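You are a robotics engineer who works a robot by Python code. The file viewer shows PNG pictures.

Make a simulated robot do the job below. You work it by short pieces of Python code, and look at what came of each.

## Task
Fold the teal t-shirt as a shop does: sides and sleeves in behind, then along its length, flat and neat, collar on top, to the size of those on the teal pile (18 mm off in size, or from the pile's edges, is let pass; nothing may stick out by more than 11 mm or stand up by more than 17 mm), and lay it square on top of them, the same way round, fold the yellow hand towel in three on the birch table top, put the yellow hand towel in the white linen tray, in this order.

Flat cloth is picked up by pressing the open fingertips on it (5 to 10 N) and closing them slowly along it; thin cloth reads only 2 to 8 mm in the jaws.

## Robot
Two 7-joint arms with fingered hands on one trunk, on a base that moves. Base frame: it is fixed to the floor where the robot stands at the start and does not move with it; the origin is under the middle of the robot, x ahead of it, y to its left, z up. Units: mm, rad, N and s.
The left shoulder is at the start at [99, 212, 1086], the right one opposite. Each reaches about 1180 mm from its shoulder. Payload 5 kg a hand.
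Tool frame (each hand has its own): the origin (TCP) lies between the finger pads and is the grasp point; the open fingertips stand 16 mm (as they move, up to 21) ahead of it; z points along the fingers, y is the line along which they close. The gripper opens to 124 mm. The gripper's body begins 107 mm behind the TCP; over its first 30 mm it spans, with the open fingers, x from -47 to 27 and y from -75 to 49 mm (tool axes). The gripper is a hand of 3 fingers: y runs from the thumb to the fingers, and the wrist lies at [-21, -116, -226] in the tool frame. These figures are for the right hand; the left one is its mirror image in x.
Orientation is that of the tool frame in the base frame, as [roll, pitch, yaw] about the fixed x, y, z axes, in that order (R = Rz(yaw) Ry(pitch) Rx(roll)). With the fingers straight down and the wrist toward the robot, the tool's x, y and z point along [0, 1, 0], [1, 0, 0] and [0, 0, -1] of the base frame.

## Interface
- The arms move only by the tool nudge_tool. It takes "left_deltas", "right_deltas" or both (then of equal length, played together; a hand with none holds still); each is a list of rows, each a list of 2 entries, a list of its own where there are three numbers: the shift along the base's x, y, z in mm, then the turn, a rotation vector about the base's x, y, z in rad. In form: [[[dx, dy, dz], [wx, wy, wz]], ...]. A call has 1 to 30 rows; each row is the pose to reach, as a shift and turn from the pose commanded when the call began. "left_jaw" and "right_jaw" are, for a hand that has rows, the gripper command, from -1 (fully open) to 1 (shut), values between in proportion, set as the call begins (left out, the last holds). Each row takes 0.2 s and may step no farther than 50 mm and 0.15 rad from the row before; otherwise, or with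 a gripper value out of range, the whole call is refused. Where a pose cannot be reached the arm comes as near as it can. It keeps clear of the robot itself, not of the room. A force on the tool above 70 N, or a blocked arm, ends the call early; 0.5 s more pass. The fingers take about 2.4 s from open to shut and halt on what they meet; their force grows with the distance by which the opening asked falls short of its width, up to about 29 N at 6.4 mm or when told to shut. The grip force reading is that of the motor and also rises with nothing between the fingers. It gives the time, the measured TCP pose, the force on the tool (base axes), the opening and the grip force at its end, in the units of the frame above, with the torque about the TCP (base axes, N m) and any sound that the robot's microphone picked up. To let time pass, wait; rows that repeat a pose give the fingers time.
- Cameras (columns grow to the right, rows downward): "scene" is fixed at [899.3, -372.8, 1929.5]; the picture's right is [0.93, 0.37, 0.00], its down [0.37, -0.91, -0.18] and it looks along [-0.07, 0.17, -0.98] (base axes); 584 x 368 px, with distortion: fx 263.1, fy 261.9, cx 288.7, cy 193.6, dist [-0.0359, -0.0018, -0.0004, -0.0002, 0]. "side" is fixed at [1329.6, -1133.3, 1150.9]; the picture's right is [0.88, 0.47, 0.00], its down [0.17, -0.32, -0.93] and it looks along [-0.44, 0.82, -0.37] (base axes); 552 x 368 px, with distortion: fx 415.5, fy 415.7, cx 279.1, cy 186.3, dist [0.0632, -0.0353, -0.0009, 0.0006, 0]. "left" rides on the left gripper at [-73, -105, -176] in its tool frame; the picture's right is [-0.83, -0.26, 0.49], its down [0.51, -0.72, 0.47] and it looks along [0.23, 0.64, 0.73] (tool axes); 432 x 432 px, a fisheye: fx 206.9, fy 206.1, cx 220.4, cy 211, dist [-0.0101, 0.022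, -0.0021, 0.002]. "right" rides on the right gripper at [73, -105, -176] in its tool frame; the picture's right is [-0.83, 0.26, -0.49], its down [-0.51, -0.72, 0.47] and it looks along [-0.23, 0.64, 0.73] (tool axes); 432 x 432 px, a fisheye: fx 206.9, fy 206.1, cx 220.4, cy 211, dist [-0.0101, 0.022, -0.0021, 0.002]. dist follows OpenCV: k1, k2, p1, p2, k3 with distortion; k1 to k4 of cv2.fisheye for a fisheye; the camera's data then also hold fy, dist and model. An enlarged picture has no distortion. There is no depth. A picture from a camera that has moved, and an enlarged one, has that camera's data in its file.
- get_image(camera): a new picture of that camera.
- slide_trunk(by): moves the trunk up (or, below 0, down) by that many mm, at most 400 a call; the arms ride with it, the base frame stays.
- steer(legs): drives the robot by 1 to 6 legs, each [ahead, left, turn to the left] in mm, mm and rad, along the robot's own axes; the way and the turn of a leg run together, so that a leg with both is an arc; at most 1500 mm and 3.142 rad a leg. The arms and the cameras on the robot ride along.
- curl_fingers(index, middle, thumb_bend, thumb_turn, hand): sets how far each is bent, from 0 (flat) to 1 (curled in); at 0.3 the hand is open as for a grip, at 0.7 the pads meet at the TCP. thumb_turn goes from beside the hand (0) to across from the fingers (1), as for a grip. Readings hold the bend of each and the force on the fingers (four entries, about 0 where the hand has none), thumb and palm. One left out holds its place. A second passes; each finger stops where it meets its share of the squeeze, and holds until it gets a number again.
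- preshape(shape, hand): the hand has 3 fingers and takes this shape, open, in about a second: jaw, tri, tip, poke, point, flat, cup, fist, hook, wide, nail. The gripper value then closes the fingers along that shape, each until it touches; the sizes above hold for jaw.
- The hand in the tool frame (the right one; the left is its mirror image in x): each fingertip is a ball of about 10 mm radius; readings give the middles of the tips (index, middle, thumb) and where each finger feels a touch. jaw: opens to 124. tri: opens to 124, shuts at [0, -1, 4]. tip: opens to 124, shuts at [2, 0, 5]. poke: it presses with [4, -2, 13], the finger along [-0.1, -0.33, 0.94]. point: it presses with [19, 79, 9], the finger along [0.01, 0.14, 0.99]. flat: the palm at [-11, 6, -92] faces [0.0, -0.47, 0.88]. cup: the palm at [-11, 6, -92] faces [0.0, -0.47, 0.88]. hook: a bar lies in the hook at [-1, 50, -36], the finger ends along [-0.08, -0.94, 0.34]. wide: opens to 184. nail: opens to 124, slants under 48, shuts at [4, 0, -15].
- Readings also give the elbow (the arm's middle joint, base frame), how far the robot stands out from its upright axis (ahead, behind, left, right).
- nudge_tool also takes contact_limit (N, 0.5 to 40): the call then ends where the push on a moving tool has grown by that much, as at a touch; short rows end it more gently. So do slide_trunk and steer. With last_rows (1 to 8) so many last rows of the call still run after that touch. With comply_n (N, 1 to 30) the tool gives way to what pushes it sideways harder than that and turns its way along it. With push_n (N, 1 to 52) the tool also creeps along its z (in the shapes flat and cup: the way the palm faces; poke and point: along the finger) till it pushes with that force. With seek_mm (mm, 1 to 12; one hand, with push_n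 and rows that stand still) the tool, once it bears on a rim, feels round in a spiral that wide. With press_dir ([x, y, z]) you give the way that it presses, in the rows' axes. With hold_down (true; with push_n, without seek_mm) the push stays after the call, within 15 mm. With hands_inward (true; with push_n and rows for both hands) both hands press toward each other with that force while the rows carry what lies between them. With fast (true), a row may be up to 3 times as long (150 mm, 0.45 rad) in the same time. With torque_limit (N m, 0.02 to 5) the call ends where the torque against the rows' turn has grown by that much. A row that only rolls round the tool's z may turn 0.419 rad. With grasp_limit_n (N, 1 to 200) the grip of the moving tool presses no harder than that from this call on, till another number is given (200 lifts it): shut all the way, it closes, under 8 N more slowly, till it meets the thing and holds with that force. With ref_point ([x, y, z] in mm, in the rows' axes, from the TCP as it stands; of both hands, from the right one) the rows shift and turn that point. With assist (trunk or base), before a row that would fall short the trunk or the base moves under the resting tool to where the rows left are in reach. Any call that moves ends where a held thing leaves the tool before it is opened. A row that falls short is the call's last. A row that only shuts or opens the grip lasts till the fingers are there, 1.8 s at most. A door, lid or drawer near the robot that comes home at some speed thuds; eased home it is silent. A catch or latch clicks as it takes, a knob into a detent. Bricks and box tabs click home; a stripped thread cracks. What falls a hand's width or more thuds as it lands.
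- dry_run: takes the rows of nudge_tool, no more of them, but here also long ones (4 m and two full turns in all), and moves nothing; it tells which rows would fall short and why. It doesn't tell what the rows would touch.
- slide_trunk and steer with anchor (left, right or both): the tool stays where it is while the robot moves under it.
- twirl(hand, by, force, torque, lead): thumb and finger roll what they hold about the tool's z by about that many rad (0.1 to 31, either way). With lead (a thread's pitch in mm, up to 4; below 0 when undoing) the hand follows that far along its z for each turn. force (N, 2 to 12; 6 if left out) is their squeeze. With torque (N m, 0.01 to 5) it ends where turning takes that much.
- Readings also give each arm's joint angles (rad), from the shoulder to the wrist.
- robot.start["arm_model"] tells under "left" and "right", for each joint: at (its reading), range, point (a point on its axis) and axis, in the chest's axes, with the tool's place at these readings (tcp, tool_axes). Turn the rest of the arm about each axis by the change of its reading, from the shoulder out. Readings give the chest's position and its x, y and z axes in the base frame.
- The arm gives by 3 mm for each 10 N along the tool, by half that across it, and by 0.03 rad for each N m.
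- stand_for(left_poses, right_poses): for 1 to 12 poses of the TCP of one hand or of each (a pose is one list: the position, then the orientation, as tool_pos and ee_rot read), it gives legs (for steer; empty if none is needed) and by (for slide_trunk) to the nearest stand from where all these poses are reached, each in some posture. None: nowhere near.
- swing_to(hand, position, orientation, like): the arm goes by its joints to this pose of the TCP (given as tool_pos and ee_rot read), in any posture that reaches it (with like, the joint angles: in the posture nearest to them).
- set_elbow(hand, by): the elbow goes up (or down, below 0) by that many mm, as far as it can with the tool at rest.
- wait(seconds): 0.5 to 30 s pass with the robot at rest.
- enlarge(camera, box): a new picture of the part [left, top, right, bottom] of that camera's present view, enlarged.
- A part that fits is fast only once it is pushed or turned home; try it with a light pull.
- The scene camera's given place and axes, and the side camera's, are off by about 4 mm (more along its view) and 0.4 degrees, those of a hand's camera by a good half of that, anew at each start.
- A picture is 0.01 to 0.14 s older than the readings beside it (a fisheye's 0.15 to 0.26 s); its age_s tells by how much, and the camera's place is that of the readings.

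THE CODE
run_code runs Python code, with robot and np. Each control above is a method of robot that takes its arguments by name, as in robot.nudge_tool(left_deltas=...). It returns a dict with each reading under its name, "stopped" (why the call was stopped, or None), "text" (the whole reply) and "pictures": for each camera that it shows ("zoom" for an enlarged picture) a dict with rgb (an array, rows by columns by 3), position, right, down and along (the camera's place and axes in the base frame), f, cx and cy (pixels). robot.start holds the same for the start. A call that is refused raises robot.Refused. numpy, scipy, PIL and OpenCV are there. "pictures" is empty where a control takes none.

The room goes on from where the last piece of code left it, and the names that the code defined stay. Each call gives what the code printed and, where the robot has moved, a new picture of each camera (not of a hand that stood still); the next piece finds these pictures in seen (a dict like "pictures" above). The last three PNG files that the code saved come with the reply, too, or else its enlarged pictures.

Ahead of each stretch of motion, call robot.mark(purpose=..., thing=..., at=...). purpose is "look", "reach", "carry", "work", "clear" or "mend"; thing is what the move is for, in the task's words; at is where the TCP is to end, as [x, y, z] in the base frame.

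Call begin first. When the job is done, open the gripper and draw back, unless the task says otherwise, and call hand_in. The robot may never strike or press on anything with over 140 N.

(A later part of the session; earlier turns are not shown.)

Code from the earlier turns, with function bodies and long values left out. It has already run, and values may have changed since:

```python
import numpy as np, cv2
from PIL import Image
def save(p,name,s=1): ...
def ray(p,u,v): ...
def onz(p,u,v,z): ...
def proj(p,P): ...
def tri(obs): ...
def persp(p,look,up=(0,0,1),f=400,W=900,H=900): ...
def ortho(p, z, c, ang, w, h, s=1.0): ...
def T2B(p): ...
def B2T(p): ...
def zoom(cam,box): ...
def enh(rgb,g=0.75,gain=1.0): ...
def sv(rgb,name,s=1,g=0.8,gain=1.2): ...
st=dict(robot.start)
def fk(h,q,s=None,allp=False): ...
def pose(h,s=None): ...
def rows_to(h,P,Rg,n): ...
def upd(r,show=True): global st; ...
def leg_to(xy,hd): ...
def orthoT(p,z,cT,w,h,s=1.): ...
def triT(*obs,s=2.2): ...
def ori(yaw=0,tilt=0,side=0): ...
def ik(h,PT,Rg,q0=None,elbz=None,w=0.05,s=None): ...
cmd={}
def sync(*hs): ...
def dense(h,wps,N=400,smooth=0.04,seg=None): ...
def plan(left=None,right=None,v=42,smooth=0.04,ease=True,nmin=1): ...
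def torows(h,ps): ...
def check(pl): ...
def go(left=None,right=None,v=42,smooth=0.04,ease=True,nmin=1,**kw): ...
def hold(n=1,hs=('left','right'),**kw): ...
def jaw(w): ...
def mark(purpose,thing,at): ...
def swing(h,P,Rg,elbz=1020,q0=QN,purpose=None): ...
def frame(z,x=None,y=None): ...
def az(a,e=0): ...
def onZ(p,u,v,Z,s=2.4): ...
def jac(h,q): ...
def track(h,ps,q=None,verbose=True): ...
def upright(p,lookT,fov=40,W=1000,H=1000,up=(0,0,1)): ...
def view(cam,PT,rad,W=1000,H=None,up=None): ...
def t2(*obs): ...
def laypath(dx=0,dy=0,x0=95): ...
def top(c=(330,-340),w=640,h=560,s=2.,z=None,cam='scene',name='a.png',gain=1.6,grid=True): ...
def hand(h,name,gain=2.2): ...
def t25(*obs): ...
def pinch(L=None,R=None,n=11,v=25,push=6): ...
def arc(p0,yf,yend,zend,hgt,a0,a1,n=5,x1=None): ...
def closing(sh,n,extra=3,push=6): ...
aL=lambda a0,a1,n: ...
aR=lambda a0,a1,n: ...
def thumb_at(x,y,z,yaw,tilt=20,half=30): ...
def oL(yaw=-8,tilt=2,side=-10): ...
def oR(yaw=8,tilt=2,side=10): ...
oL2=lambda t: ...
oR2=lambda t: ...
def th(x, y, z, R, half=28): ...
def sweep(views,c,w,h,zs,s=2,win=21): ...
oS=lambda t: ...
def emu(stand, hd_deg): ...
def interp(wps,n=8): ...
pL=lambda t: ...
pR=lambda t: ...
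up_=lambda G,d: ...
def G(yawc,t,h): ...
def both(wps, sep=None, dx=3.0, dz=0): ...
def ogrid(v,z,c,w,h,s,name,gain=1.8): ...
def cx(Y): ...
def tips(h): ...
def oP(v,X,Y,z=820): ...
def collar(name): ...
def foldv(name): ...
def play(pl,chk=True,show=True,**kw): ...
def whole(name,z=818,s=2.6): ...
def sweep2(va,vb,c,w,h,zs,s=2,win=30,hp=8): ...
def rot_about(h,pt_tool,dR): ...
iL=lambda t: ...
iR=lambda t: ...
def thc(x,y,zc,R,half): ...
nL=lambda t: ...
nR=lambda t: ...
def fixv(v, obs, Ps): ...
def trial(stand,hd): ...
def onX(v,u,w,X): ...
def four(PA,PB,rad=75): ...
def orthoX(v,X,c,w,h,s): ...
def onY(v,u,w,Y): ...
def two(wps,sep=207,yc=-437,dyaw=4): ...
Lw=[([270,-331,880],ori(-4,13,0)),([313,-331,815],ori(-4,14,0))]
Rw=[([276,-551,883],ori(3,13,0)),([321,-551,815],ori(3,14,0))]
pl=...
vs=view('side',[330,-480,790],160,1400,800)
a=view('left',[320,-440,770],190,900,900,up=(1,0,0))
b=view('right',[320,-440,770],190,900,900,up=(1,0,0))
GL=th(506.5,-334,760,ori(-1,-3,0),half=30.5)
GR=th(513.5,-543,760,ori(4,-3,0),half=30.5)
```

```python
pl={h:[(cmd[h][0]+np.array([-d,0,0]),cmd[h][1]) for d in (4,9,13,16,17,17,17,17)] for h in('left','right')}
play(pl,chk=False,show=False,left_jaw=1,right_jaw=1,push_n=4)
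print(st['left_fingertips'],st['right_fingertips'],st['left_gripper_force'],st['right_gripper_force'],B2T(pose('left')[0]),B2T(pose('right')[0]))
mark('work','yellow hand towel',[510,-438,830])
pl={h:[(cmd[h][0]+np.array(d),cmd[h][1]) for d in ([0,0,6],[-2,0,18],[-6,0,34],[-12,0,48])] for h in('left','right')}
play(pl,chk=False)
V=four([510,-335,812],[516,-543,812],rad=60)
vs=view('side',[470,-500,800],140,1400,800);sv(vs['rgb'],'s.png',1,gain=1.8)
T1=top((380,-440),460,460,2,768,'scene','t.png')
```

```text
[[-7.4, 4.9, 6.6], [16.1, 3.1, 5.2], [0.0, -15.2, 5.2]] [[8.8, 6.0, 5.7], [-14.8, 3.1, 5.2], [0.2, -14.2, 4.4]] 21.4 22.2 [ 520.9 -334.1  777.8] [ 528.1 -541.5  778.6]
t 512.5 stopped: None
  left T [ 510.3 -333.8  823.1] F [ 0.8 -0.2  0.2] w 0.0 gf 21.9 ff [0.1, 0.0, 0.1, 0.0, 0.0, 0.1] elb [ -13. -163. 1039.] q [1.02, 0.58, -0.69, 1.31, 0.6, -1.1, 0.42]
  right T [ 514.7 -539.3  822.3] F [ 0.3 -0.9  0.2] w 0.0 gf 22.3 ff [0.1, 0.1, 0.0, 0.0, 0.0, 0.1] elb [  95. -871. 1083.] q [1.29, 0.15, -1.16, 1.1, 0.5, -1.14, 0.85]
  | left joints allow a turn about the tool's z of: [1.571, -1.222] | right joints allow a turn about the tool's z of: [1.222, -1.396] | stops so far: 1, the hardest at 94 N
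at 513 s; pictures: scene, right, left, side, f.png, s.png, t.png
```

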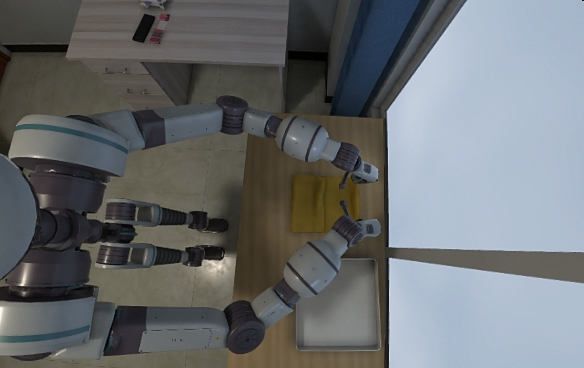

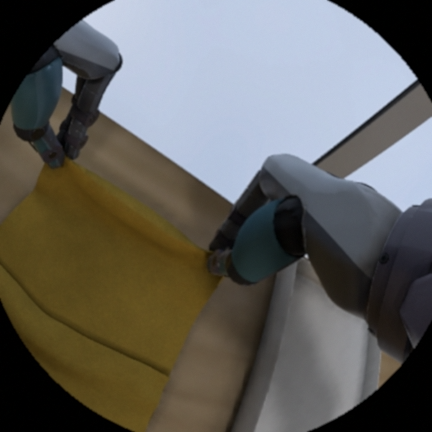

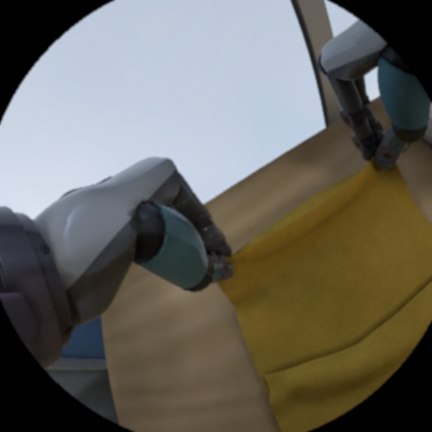

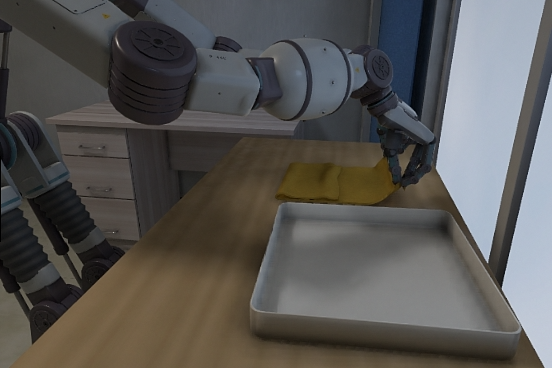

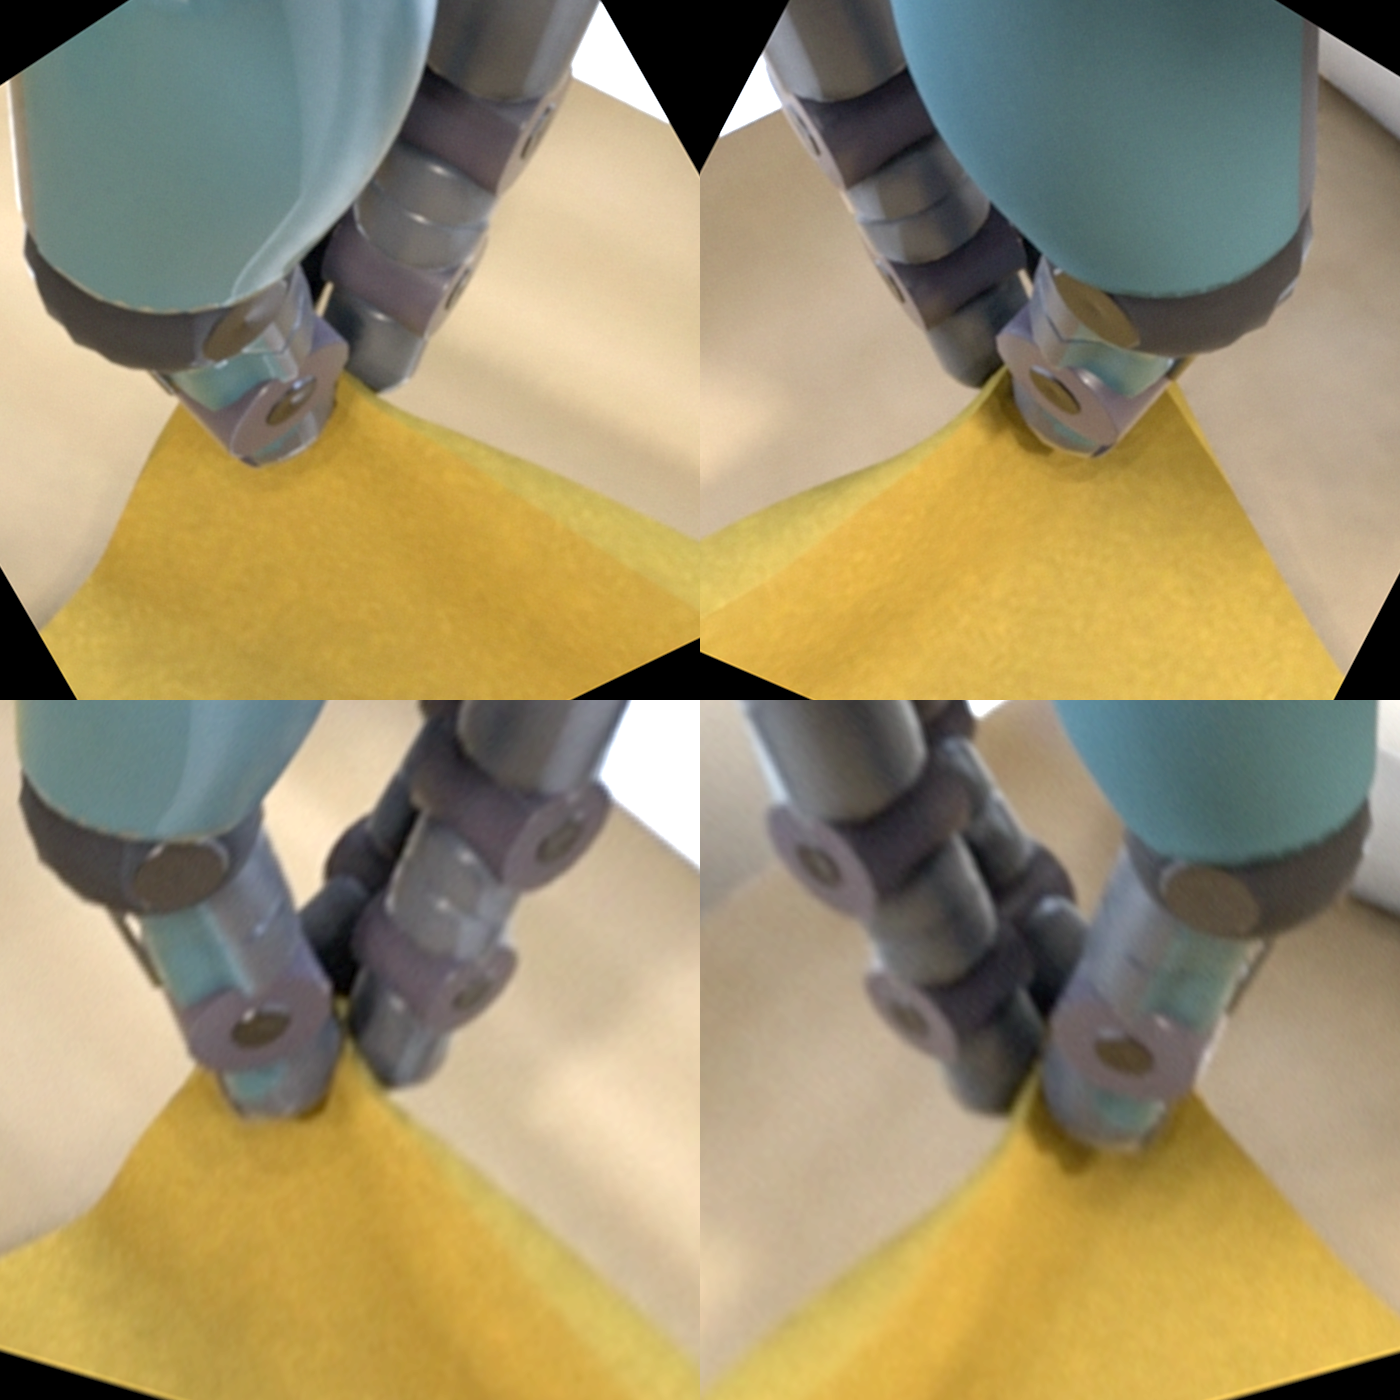

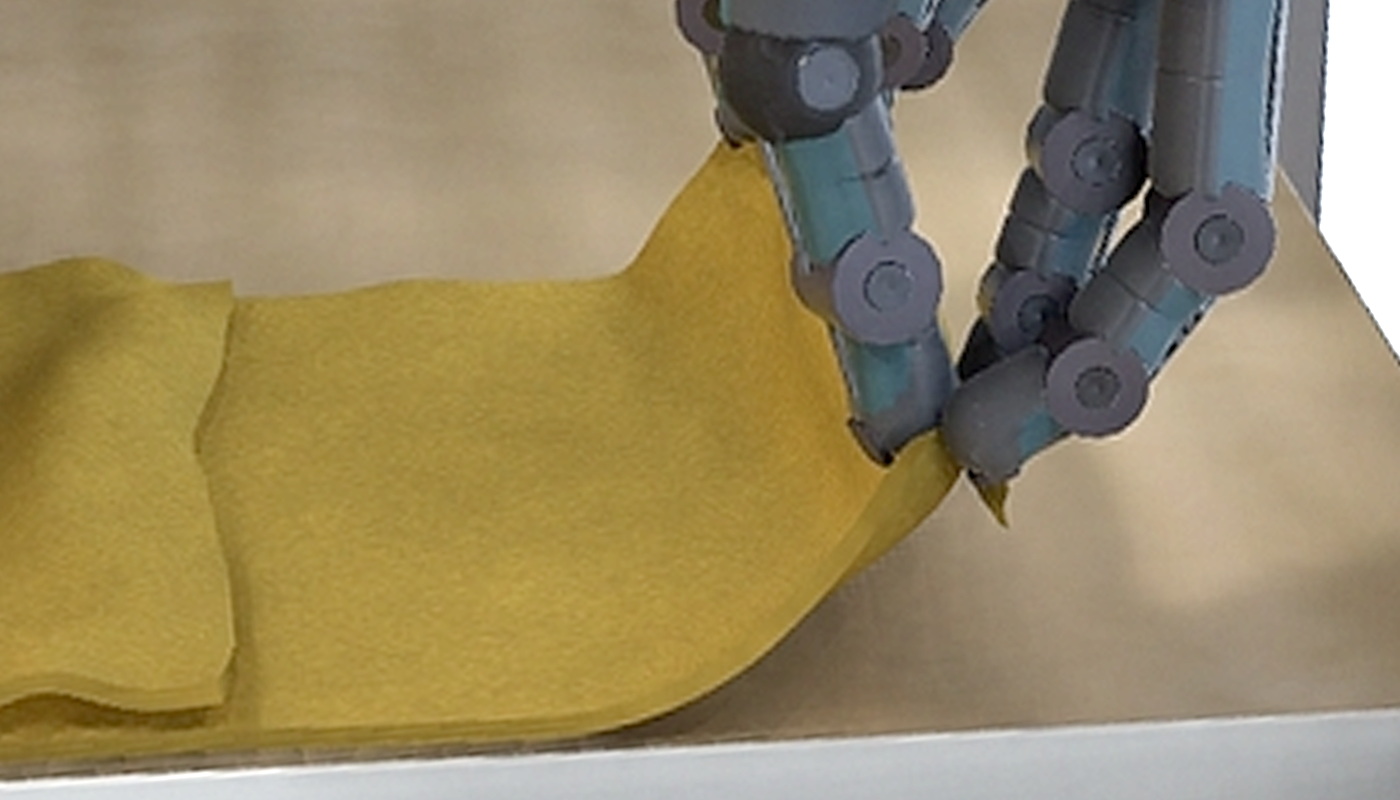

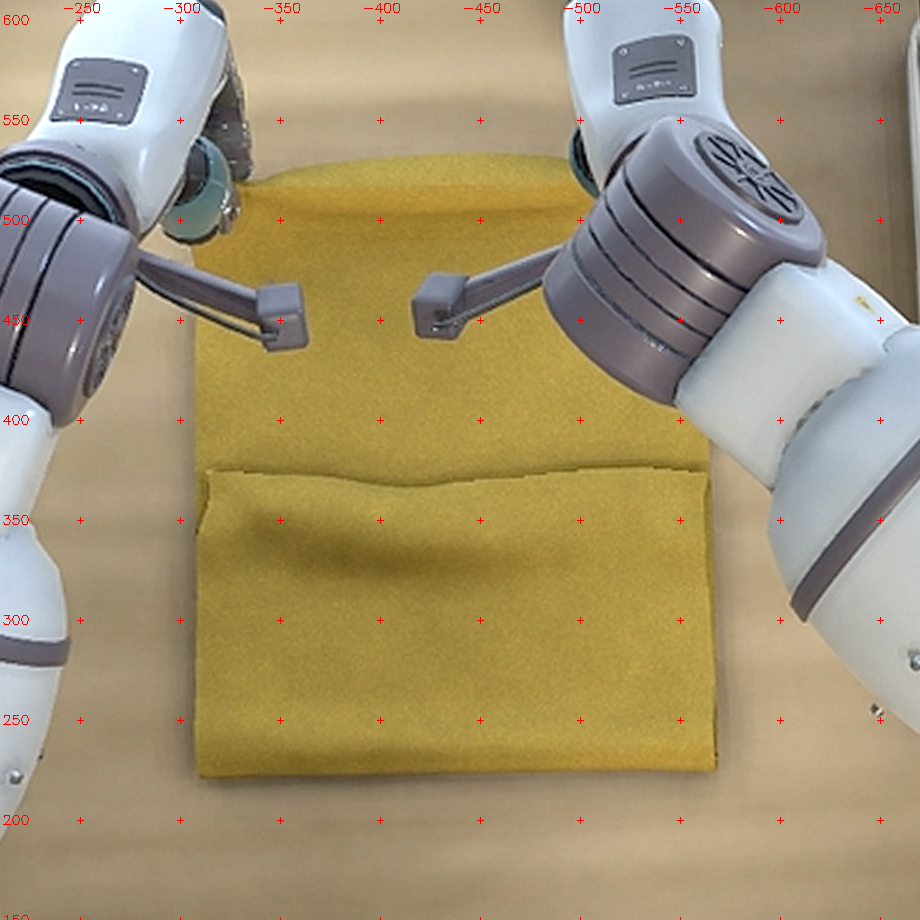

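```python
mark('work','yellow hand towel',[274,-438,818])
Lw=[([465,-334,882],ori(-2,3,0)),([388,-334,913],ori(-3,12,0)),([315,-333.5,884],ori(-4,22,0)),([274,-333.5,820],ori(-4,28,0))]
Rw=[([470,-540.5,884],ori(4,3,0)),([390,-541,918],ori(4,12,0)),([313,-542,888],ori(4,22,0)),([272,-542.5,820],ori(4,28,0))]
pl=plan(left=Lw,right=Rw,v=28)
track('left',pl['left']);track('right',pl['right'])
play(pl)
vs=view('side',[310,-480,790],150,1400,800);sv(vs['rgb'],'s.png',1,gain=1.8)
T1=top((330,-440),400,300,2.6,772,'scene','t.png')
V=four([275,-335,805],[275,-543,805],rad=75)
```

```text
left end q [0.2, 0.83, -0.39, 2.06, -0.14, -0.68, 0.97] elb [-306.  -63.  997.] min elb z 997 max err 0.0
right end q [0.95, 0.45, -1.4, 1.93, -0.4, -1.35, 1.43] elb [  -40. -1008.   979.] min elb z 979 max err 0.0
t 516.7 stopped: None
  left T [ 271.7 -334.1  818.8] F [ 0.  -0.7  0.4] w 0.0 gf 21.5 ff [0.0, 0.0, 0.1, 0.0, 0.1, 0.0] elb [-305.  -64.  999.] q [0.2, 0.83, -0.39, 2.06, -0.15, -0.68, 0.99]
  right T [ 273.4 -544.9  821.6] F [0.4 0.3 0.8] w 0.0 gf 22.0 ff [0.0, 0.1, 0.1, 0.0, 0.0, 0.0] elb [  -37. -1010.   983.] q [0.96, 0.46, -1.4, 1.93, -0.39, -1.35, 1.44]
  | left joints allow a turn about the tool's z of: [0.873, -1.396] | right joints allow a turn about the tool's z of: [2.094, -1.92] | stops so far: 1, the hardest at 94 N
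at 517 s; pictures: scene, right, left, side, s.png, t.png, f.png
```

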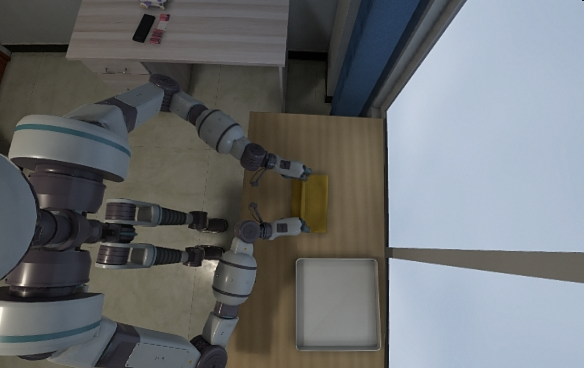

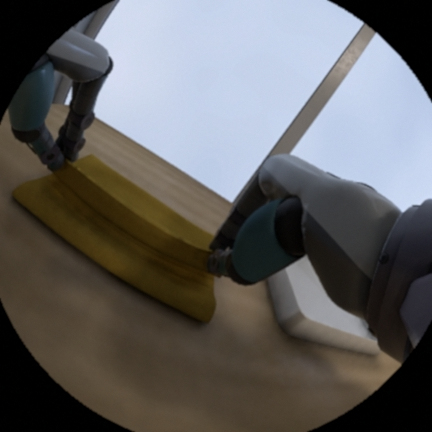

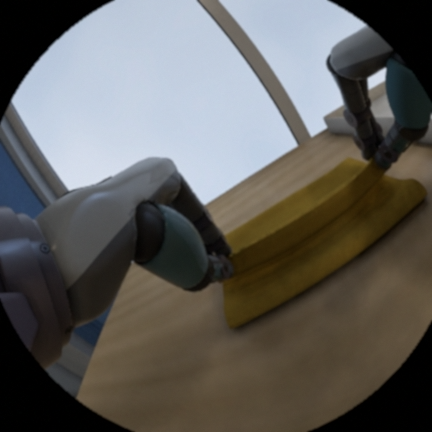

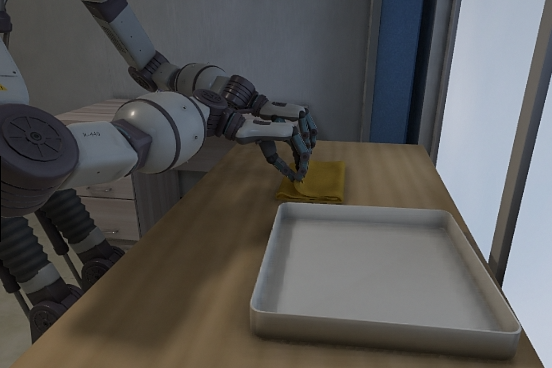

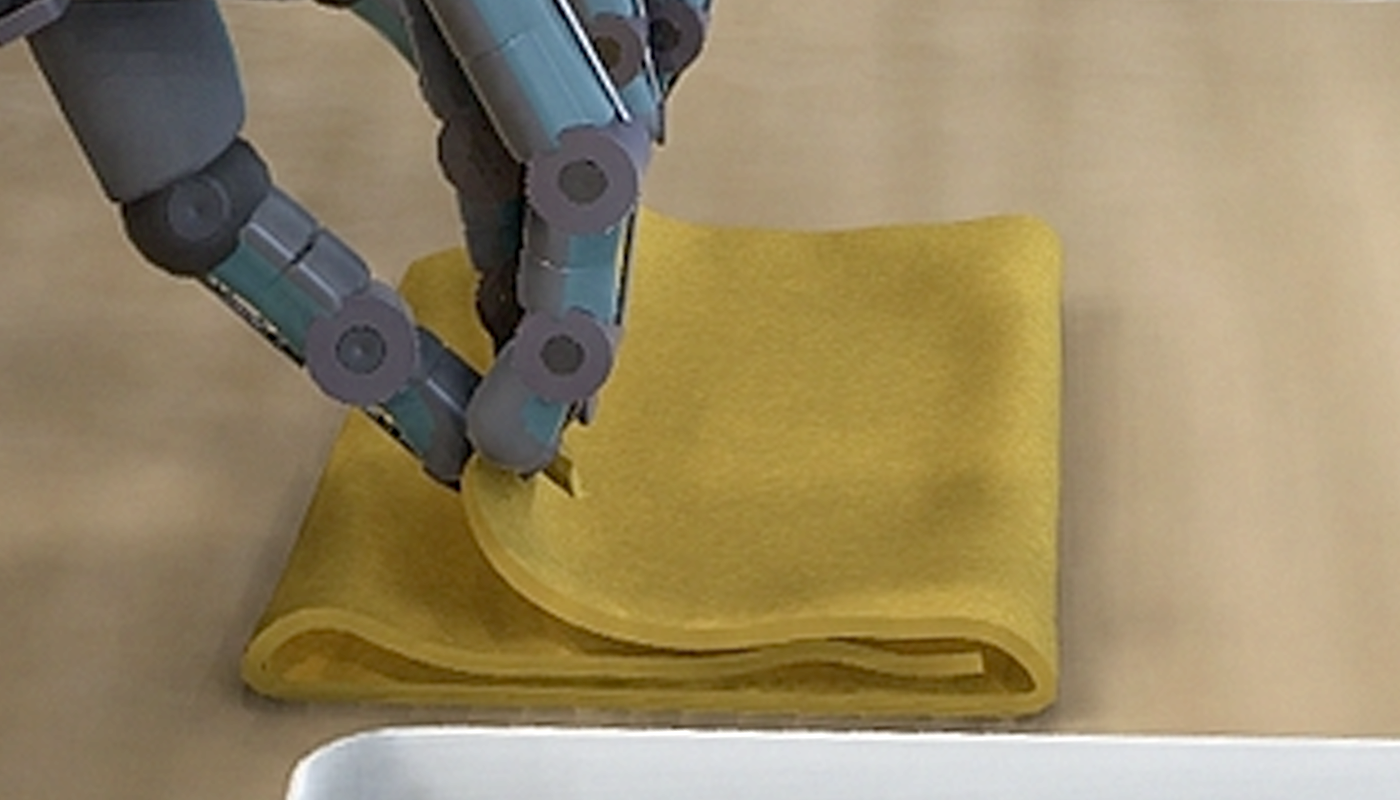

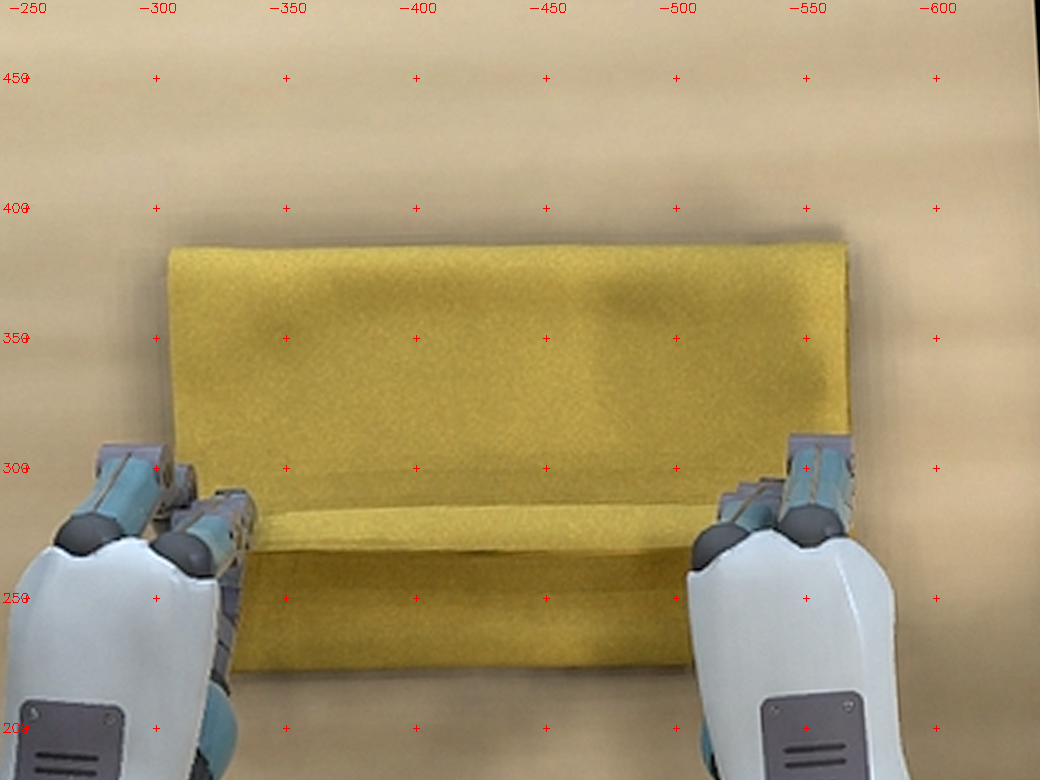

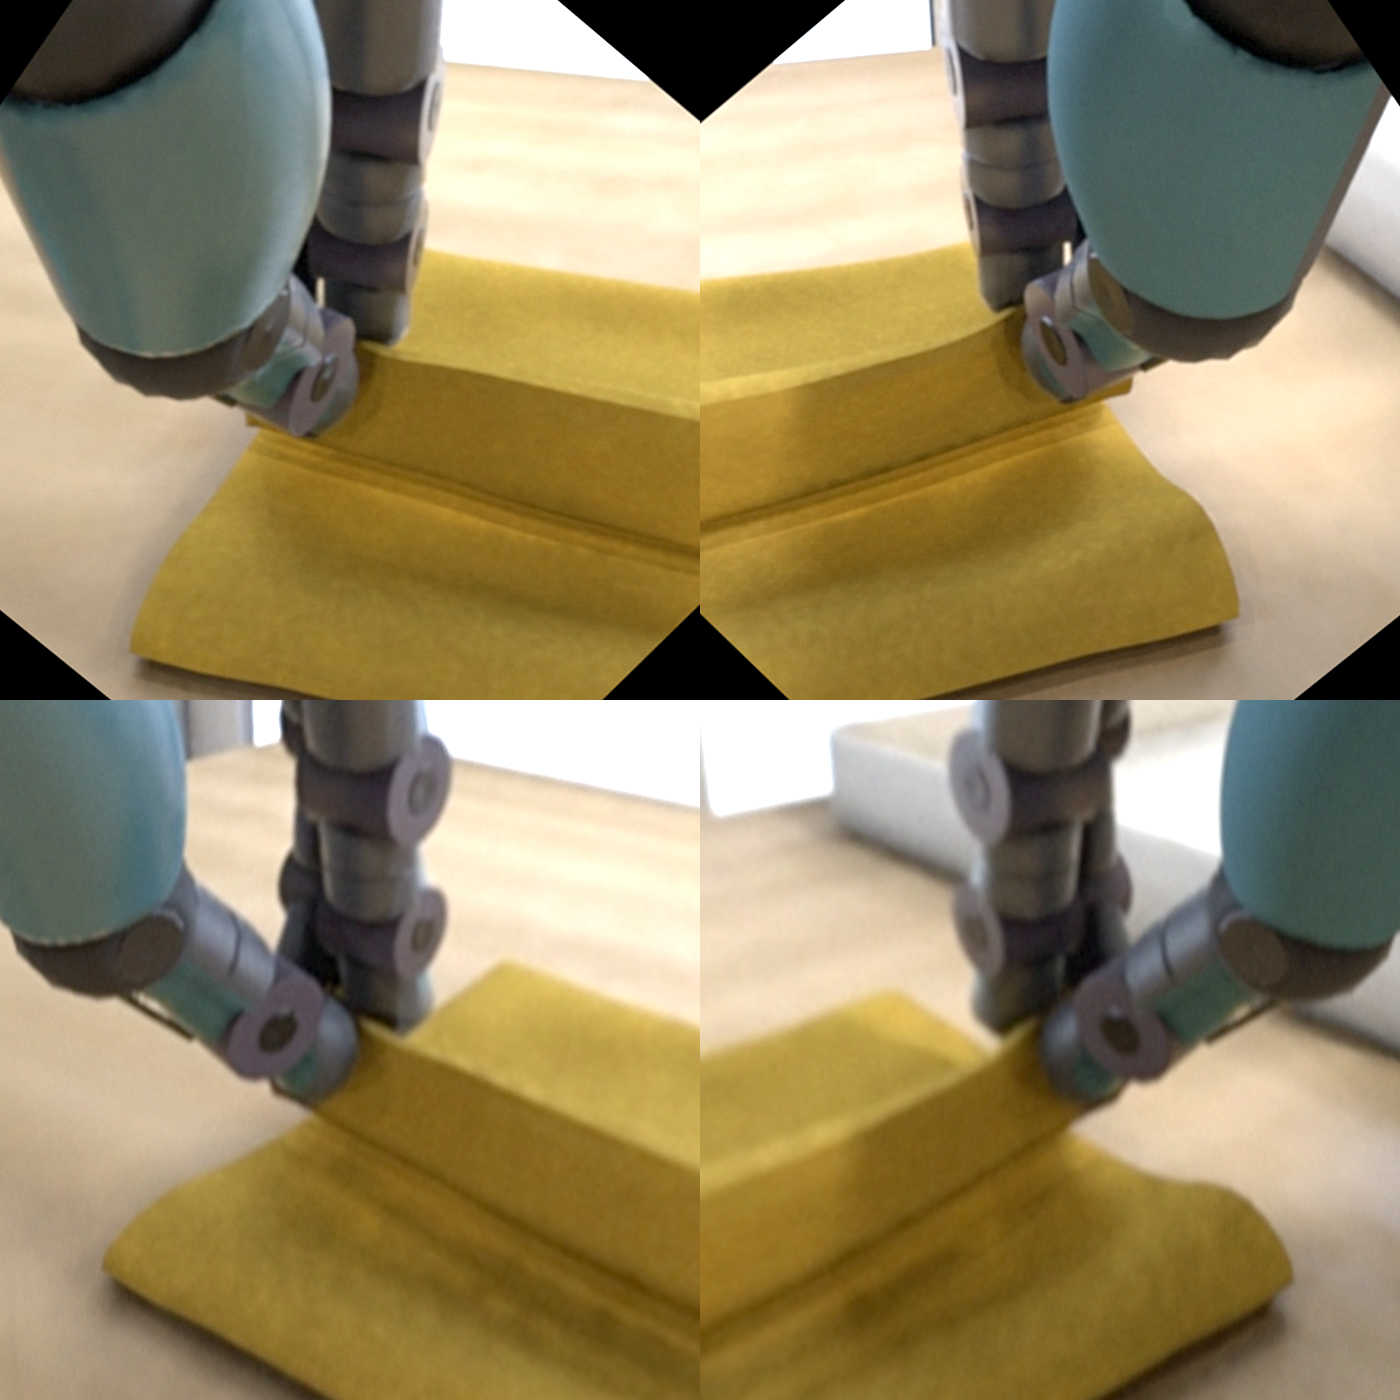

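```python
pl={'left':[(cmd['left'][0]+np.array(d),cmd['left'][1]) for d in ([-6,0,-2],[-13,0,-5],[-18,0,-6])],'right':[(cmd['right'][0]+np.array(d),cmd['right'][1]) for d in ([-6,.5,-3],[-13,1,-7],[-18,1,-9])]}
play(pl,chk=False,show=False)
mark('clear','yellow hand towel',[205,-438,850])
pl={h:[(cmd[h][0]+np.array(d),cmd[h][1]) for d in ([-3,0,2],[-9,0,5],[-18,0,7],[-30,0,9],[-42,0,14],[-50,0,26],[-53,0,38])] for h in('left','right')}
play(pl,chk=False,left_jaw=jaw(34),right_jaw=jaw(34))
vs=view('side',[290,-480,790],150,1400,800);sv(vs['rgb'],'s.png',1,gain=1.8)
T1=top((330,-440),400,300,2.6,772,'scene','t.png')
a=view('left',[300,-440,770],170,900,600);b=view('right',[300,-440,770],170,900,600)
Image.fromarray(np.hstack([enh(a['rgb'],0.8,2.2),enh(b['rgb'],0.8,2.2)])).save('ab.png')
```

```text
t 519.7 stopped: None
  left T [ 201.6 -333.1  849.9] F [ 0.  -0.4  0. ] w 32.7 gf 0.0 ff [0.1, 0.0, 0.1, 0.0, 0.1, 0.0] elb [-363.  -39. 1026.] q [0.0, 0.9, -0.28, 2.24, -0.2, -0.73, 1.04]
  right T [ 203.  -544.   850.8] F [-0.7  0.1 -0.7] w 36.9 gf 0.1 ff [0.0, 0.0, 0.1, 0.1, 0.0, 0.0] elb [  -62. -1019.   970.] q [0.9, 0.47, -1.43, 2.1, -0.44, -1.49, 1.4]
  | left joints allow a turn about the tool's z of: [0.873, -1.396] | right joints allow a turn about the tool's z of: [1.92, -2.094] | stops so far: 1, the hardest at 94 N
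at 520 s; pictures: scene, right, left, side, s.png, t.png, ab.png
```

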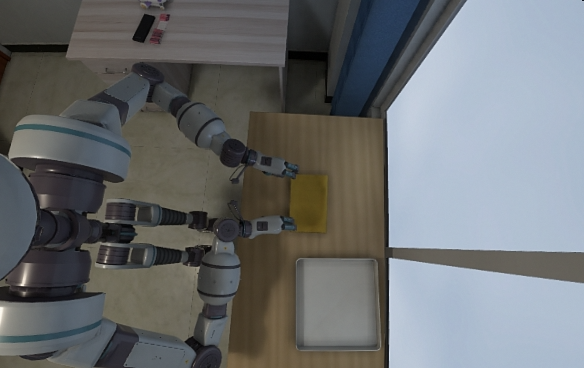

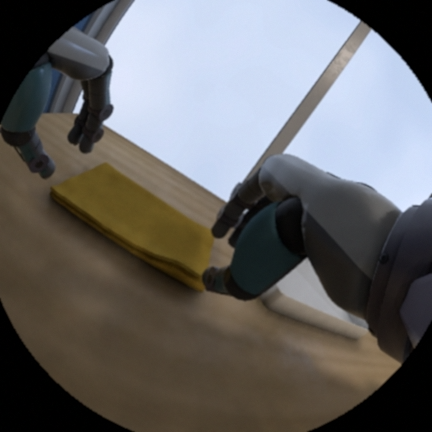

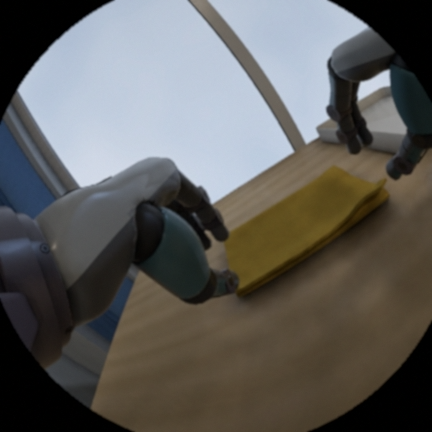

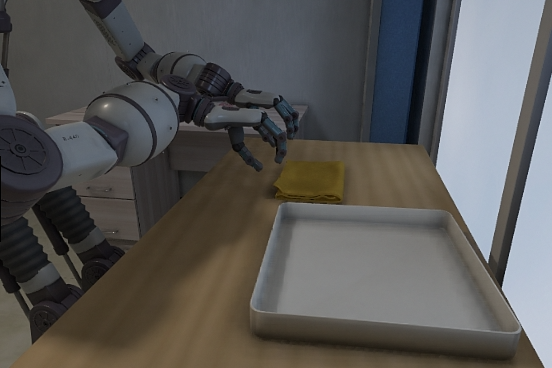

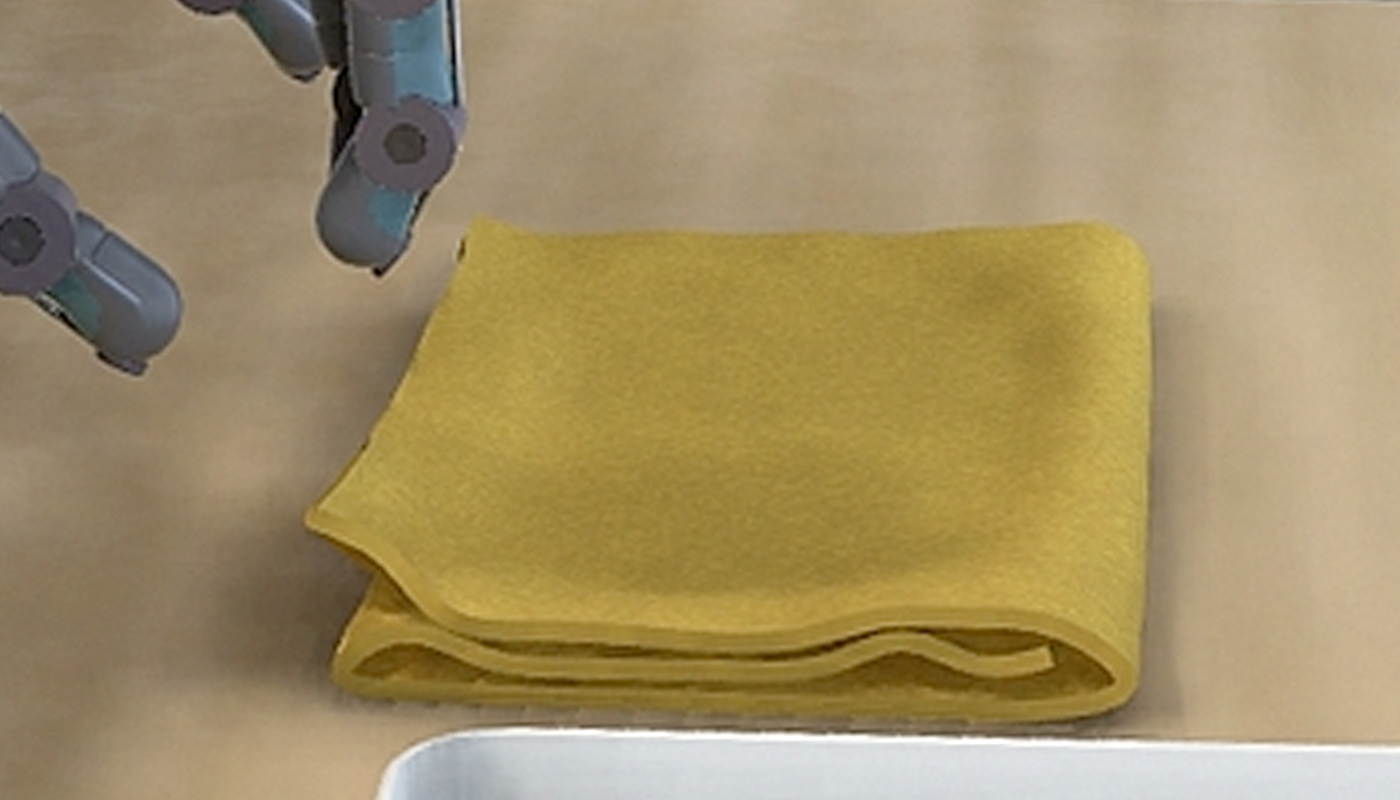

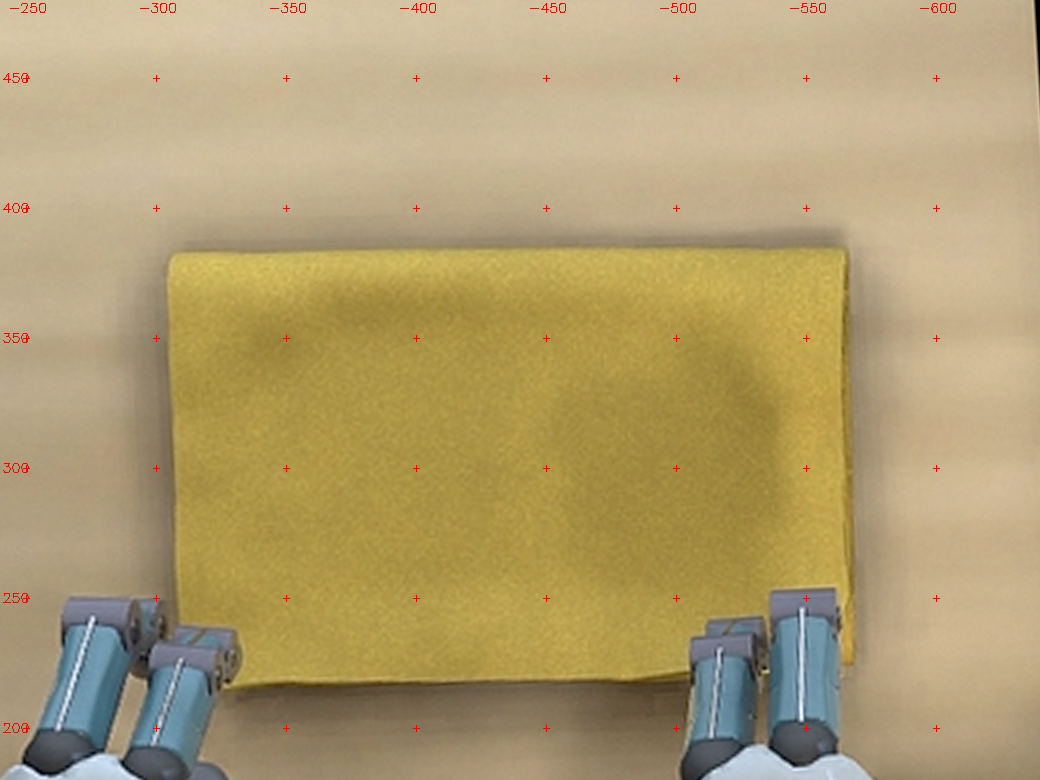

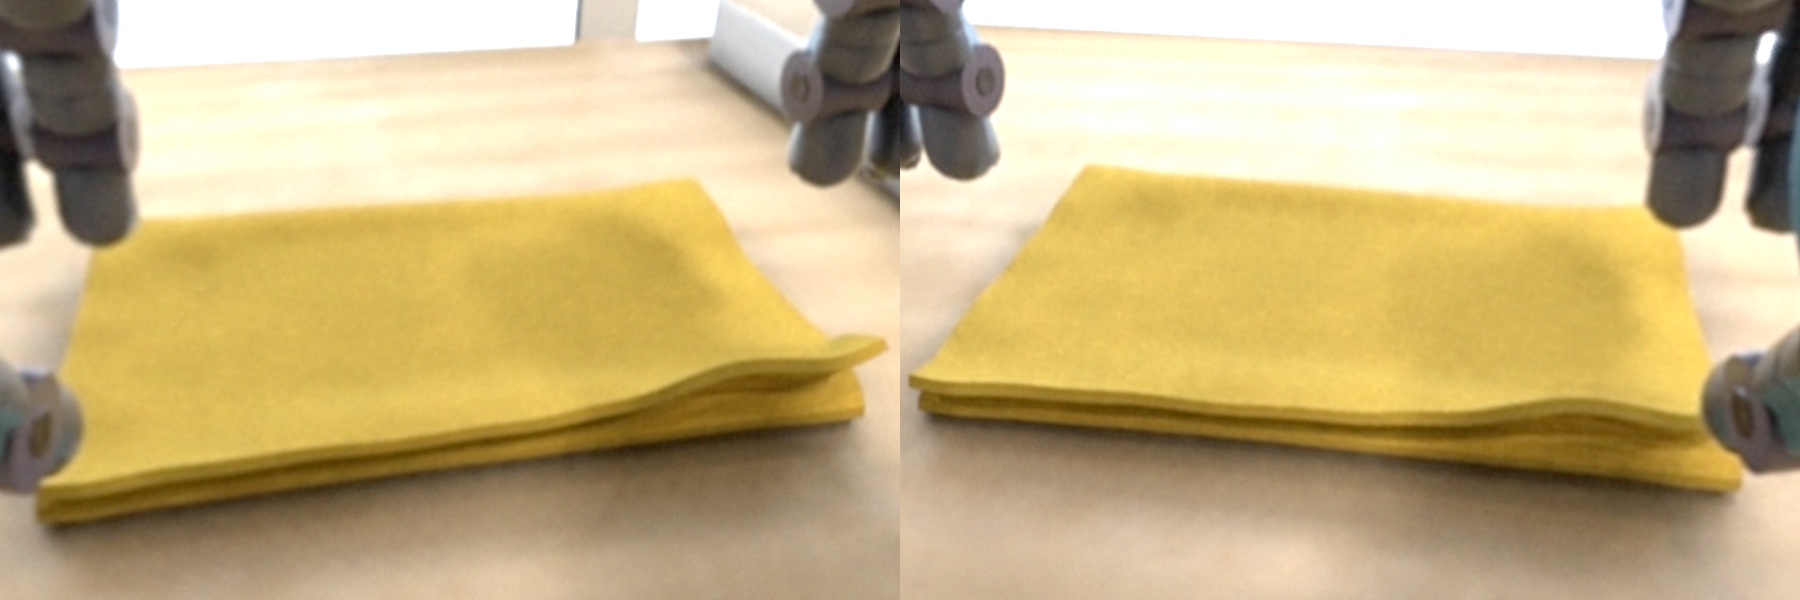

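```python
print('corner',onY(vs,310,512,-560),'far fold top',onY(vs,1000,612,-565),'mid',onY(vs,700,632,-565))
mark('work','yellow hand towel',[208,-438,788])
oLp=ori(-3,4,0);oRp=ori(3,4,0)
go(left=[([207,-338,822],oLp),([209,-338,788],oLp)],right=[([209,-538,826],oRp),([209,-538,788],oRp)],v=20,show=False)
print(tips('left'),tips('right'),st['left_force'],st['right_force'])
vs=view('side',[290,-480,790],150,1400,800);sv(vs['rgb'],'s0.png',1,gain=1.8)
mark('clear','yellow hand towel',[235,-438,835])
go(left=[([210,-338,815],oLp),([232,-338,838],ori(-3,9,0))],right=[([210,-538,815],oRp),([234,-538,838],ori(3,9,0))],v=18,show=False)
vs=view('side',[290,-480,790],150,1400,800);sv(vs['rgb'],'s.png',1,gain=1.8)
a=view('left',[300,-440,770],170,900,600);b=view('right',[300,-440,770],170,900,600)
Image.fromarray(np.hstack([enh(a['rgb'],0.8,2.2),enh(b['rgb'],0.8,2.2)])).save('ab.png')
```

```text
corner [ 219.3 -560.   792.4] far fold top [ 358.  -565.   778.3] mid [ 298.3 -565.   771.7]
[[234.0, -349.0, 787.0], [236.0, -324.0, 787.0], [180.0, -338.0, 785.0]] [[234.0, -529.0, 784.0], [235.0, -553.0, 785.0], [180.0, -540.0, 782.0]] [0.3, 0.2, 0.2] [0.1, -0.4, 0.1]
at 525 s; pictures: scene, right, left, side, s0.png, s.png, ab.png
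```

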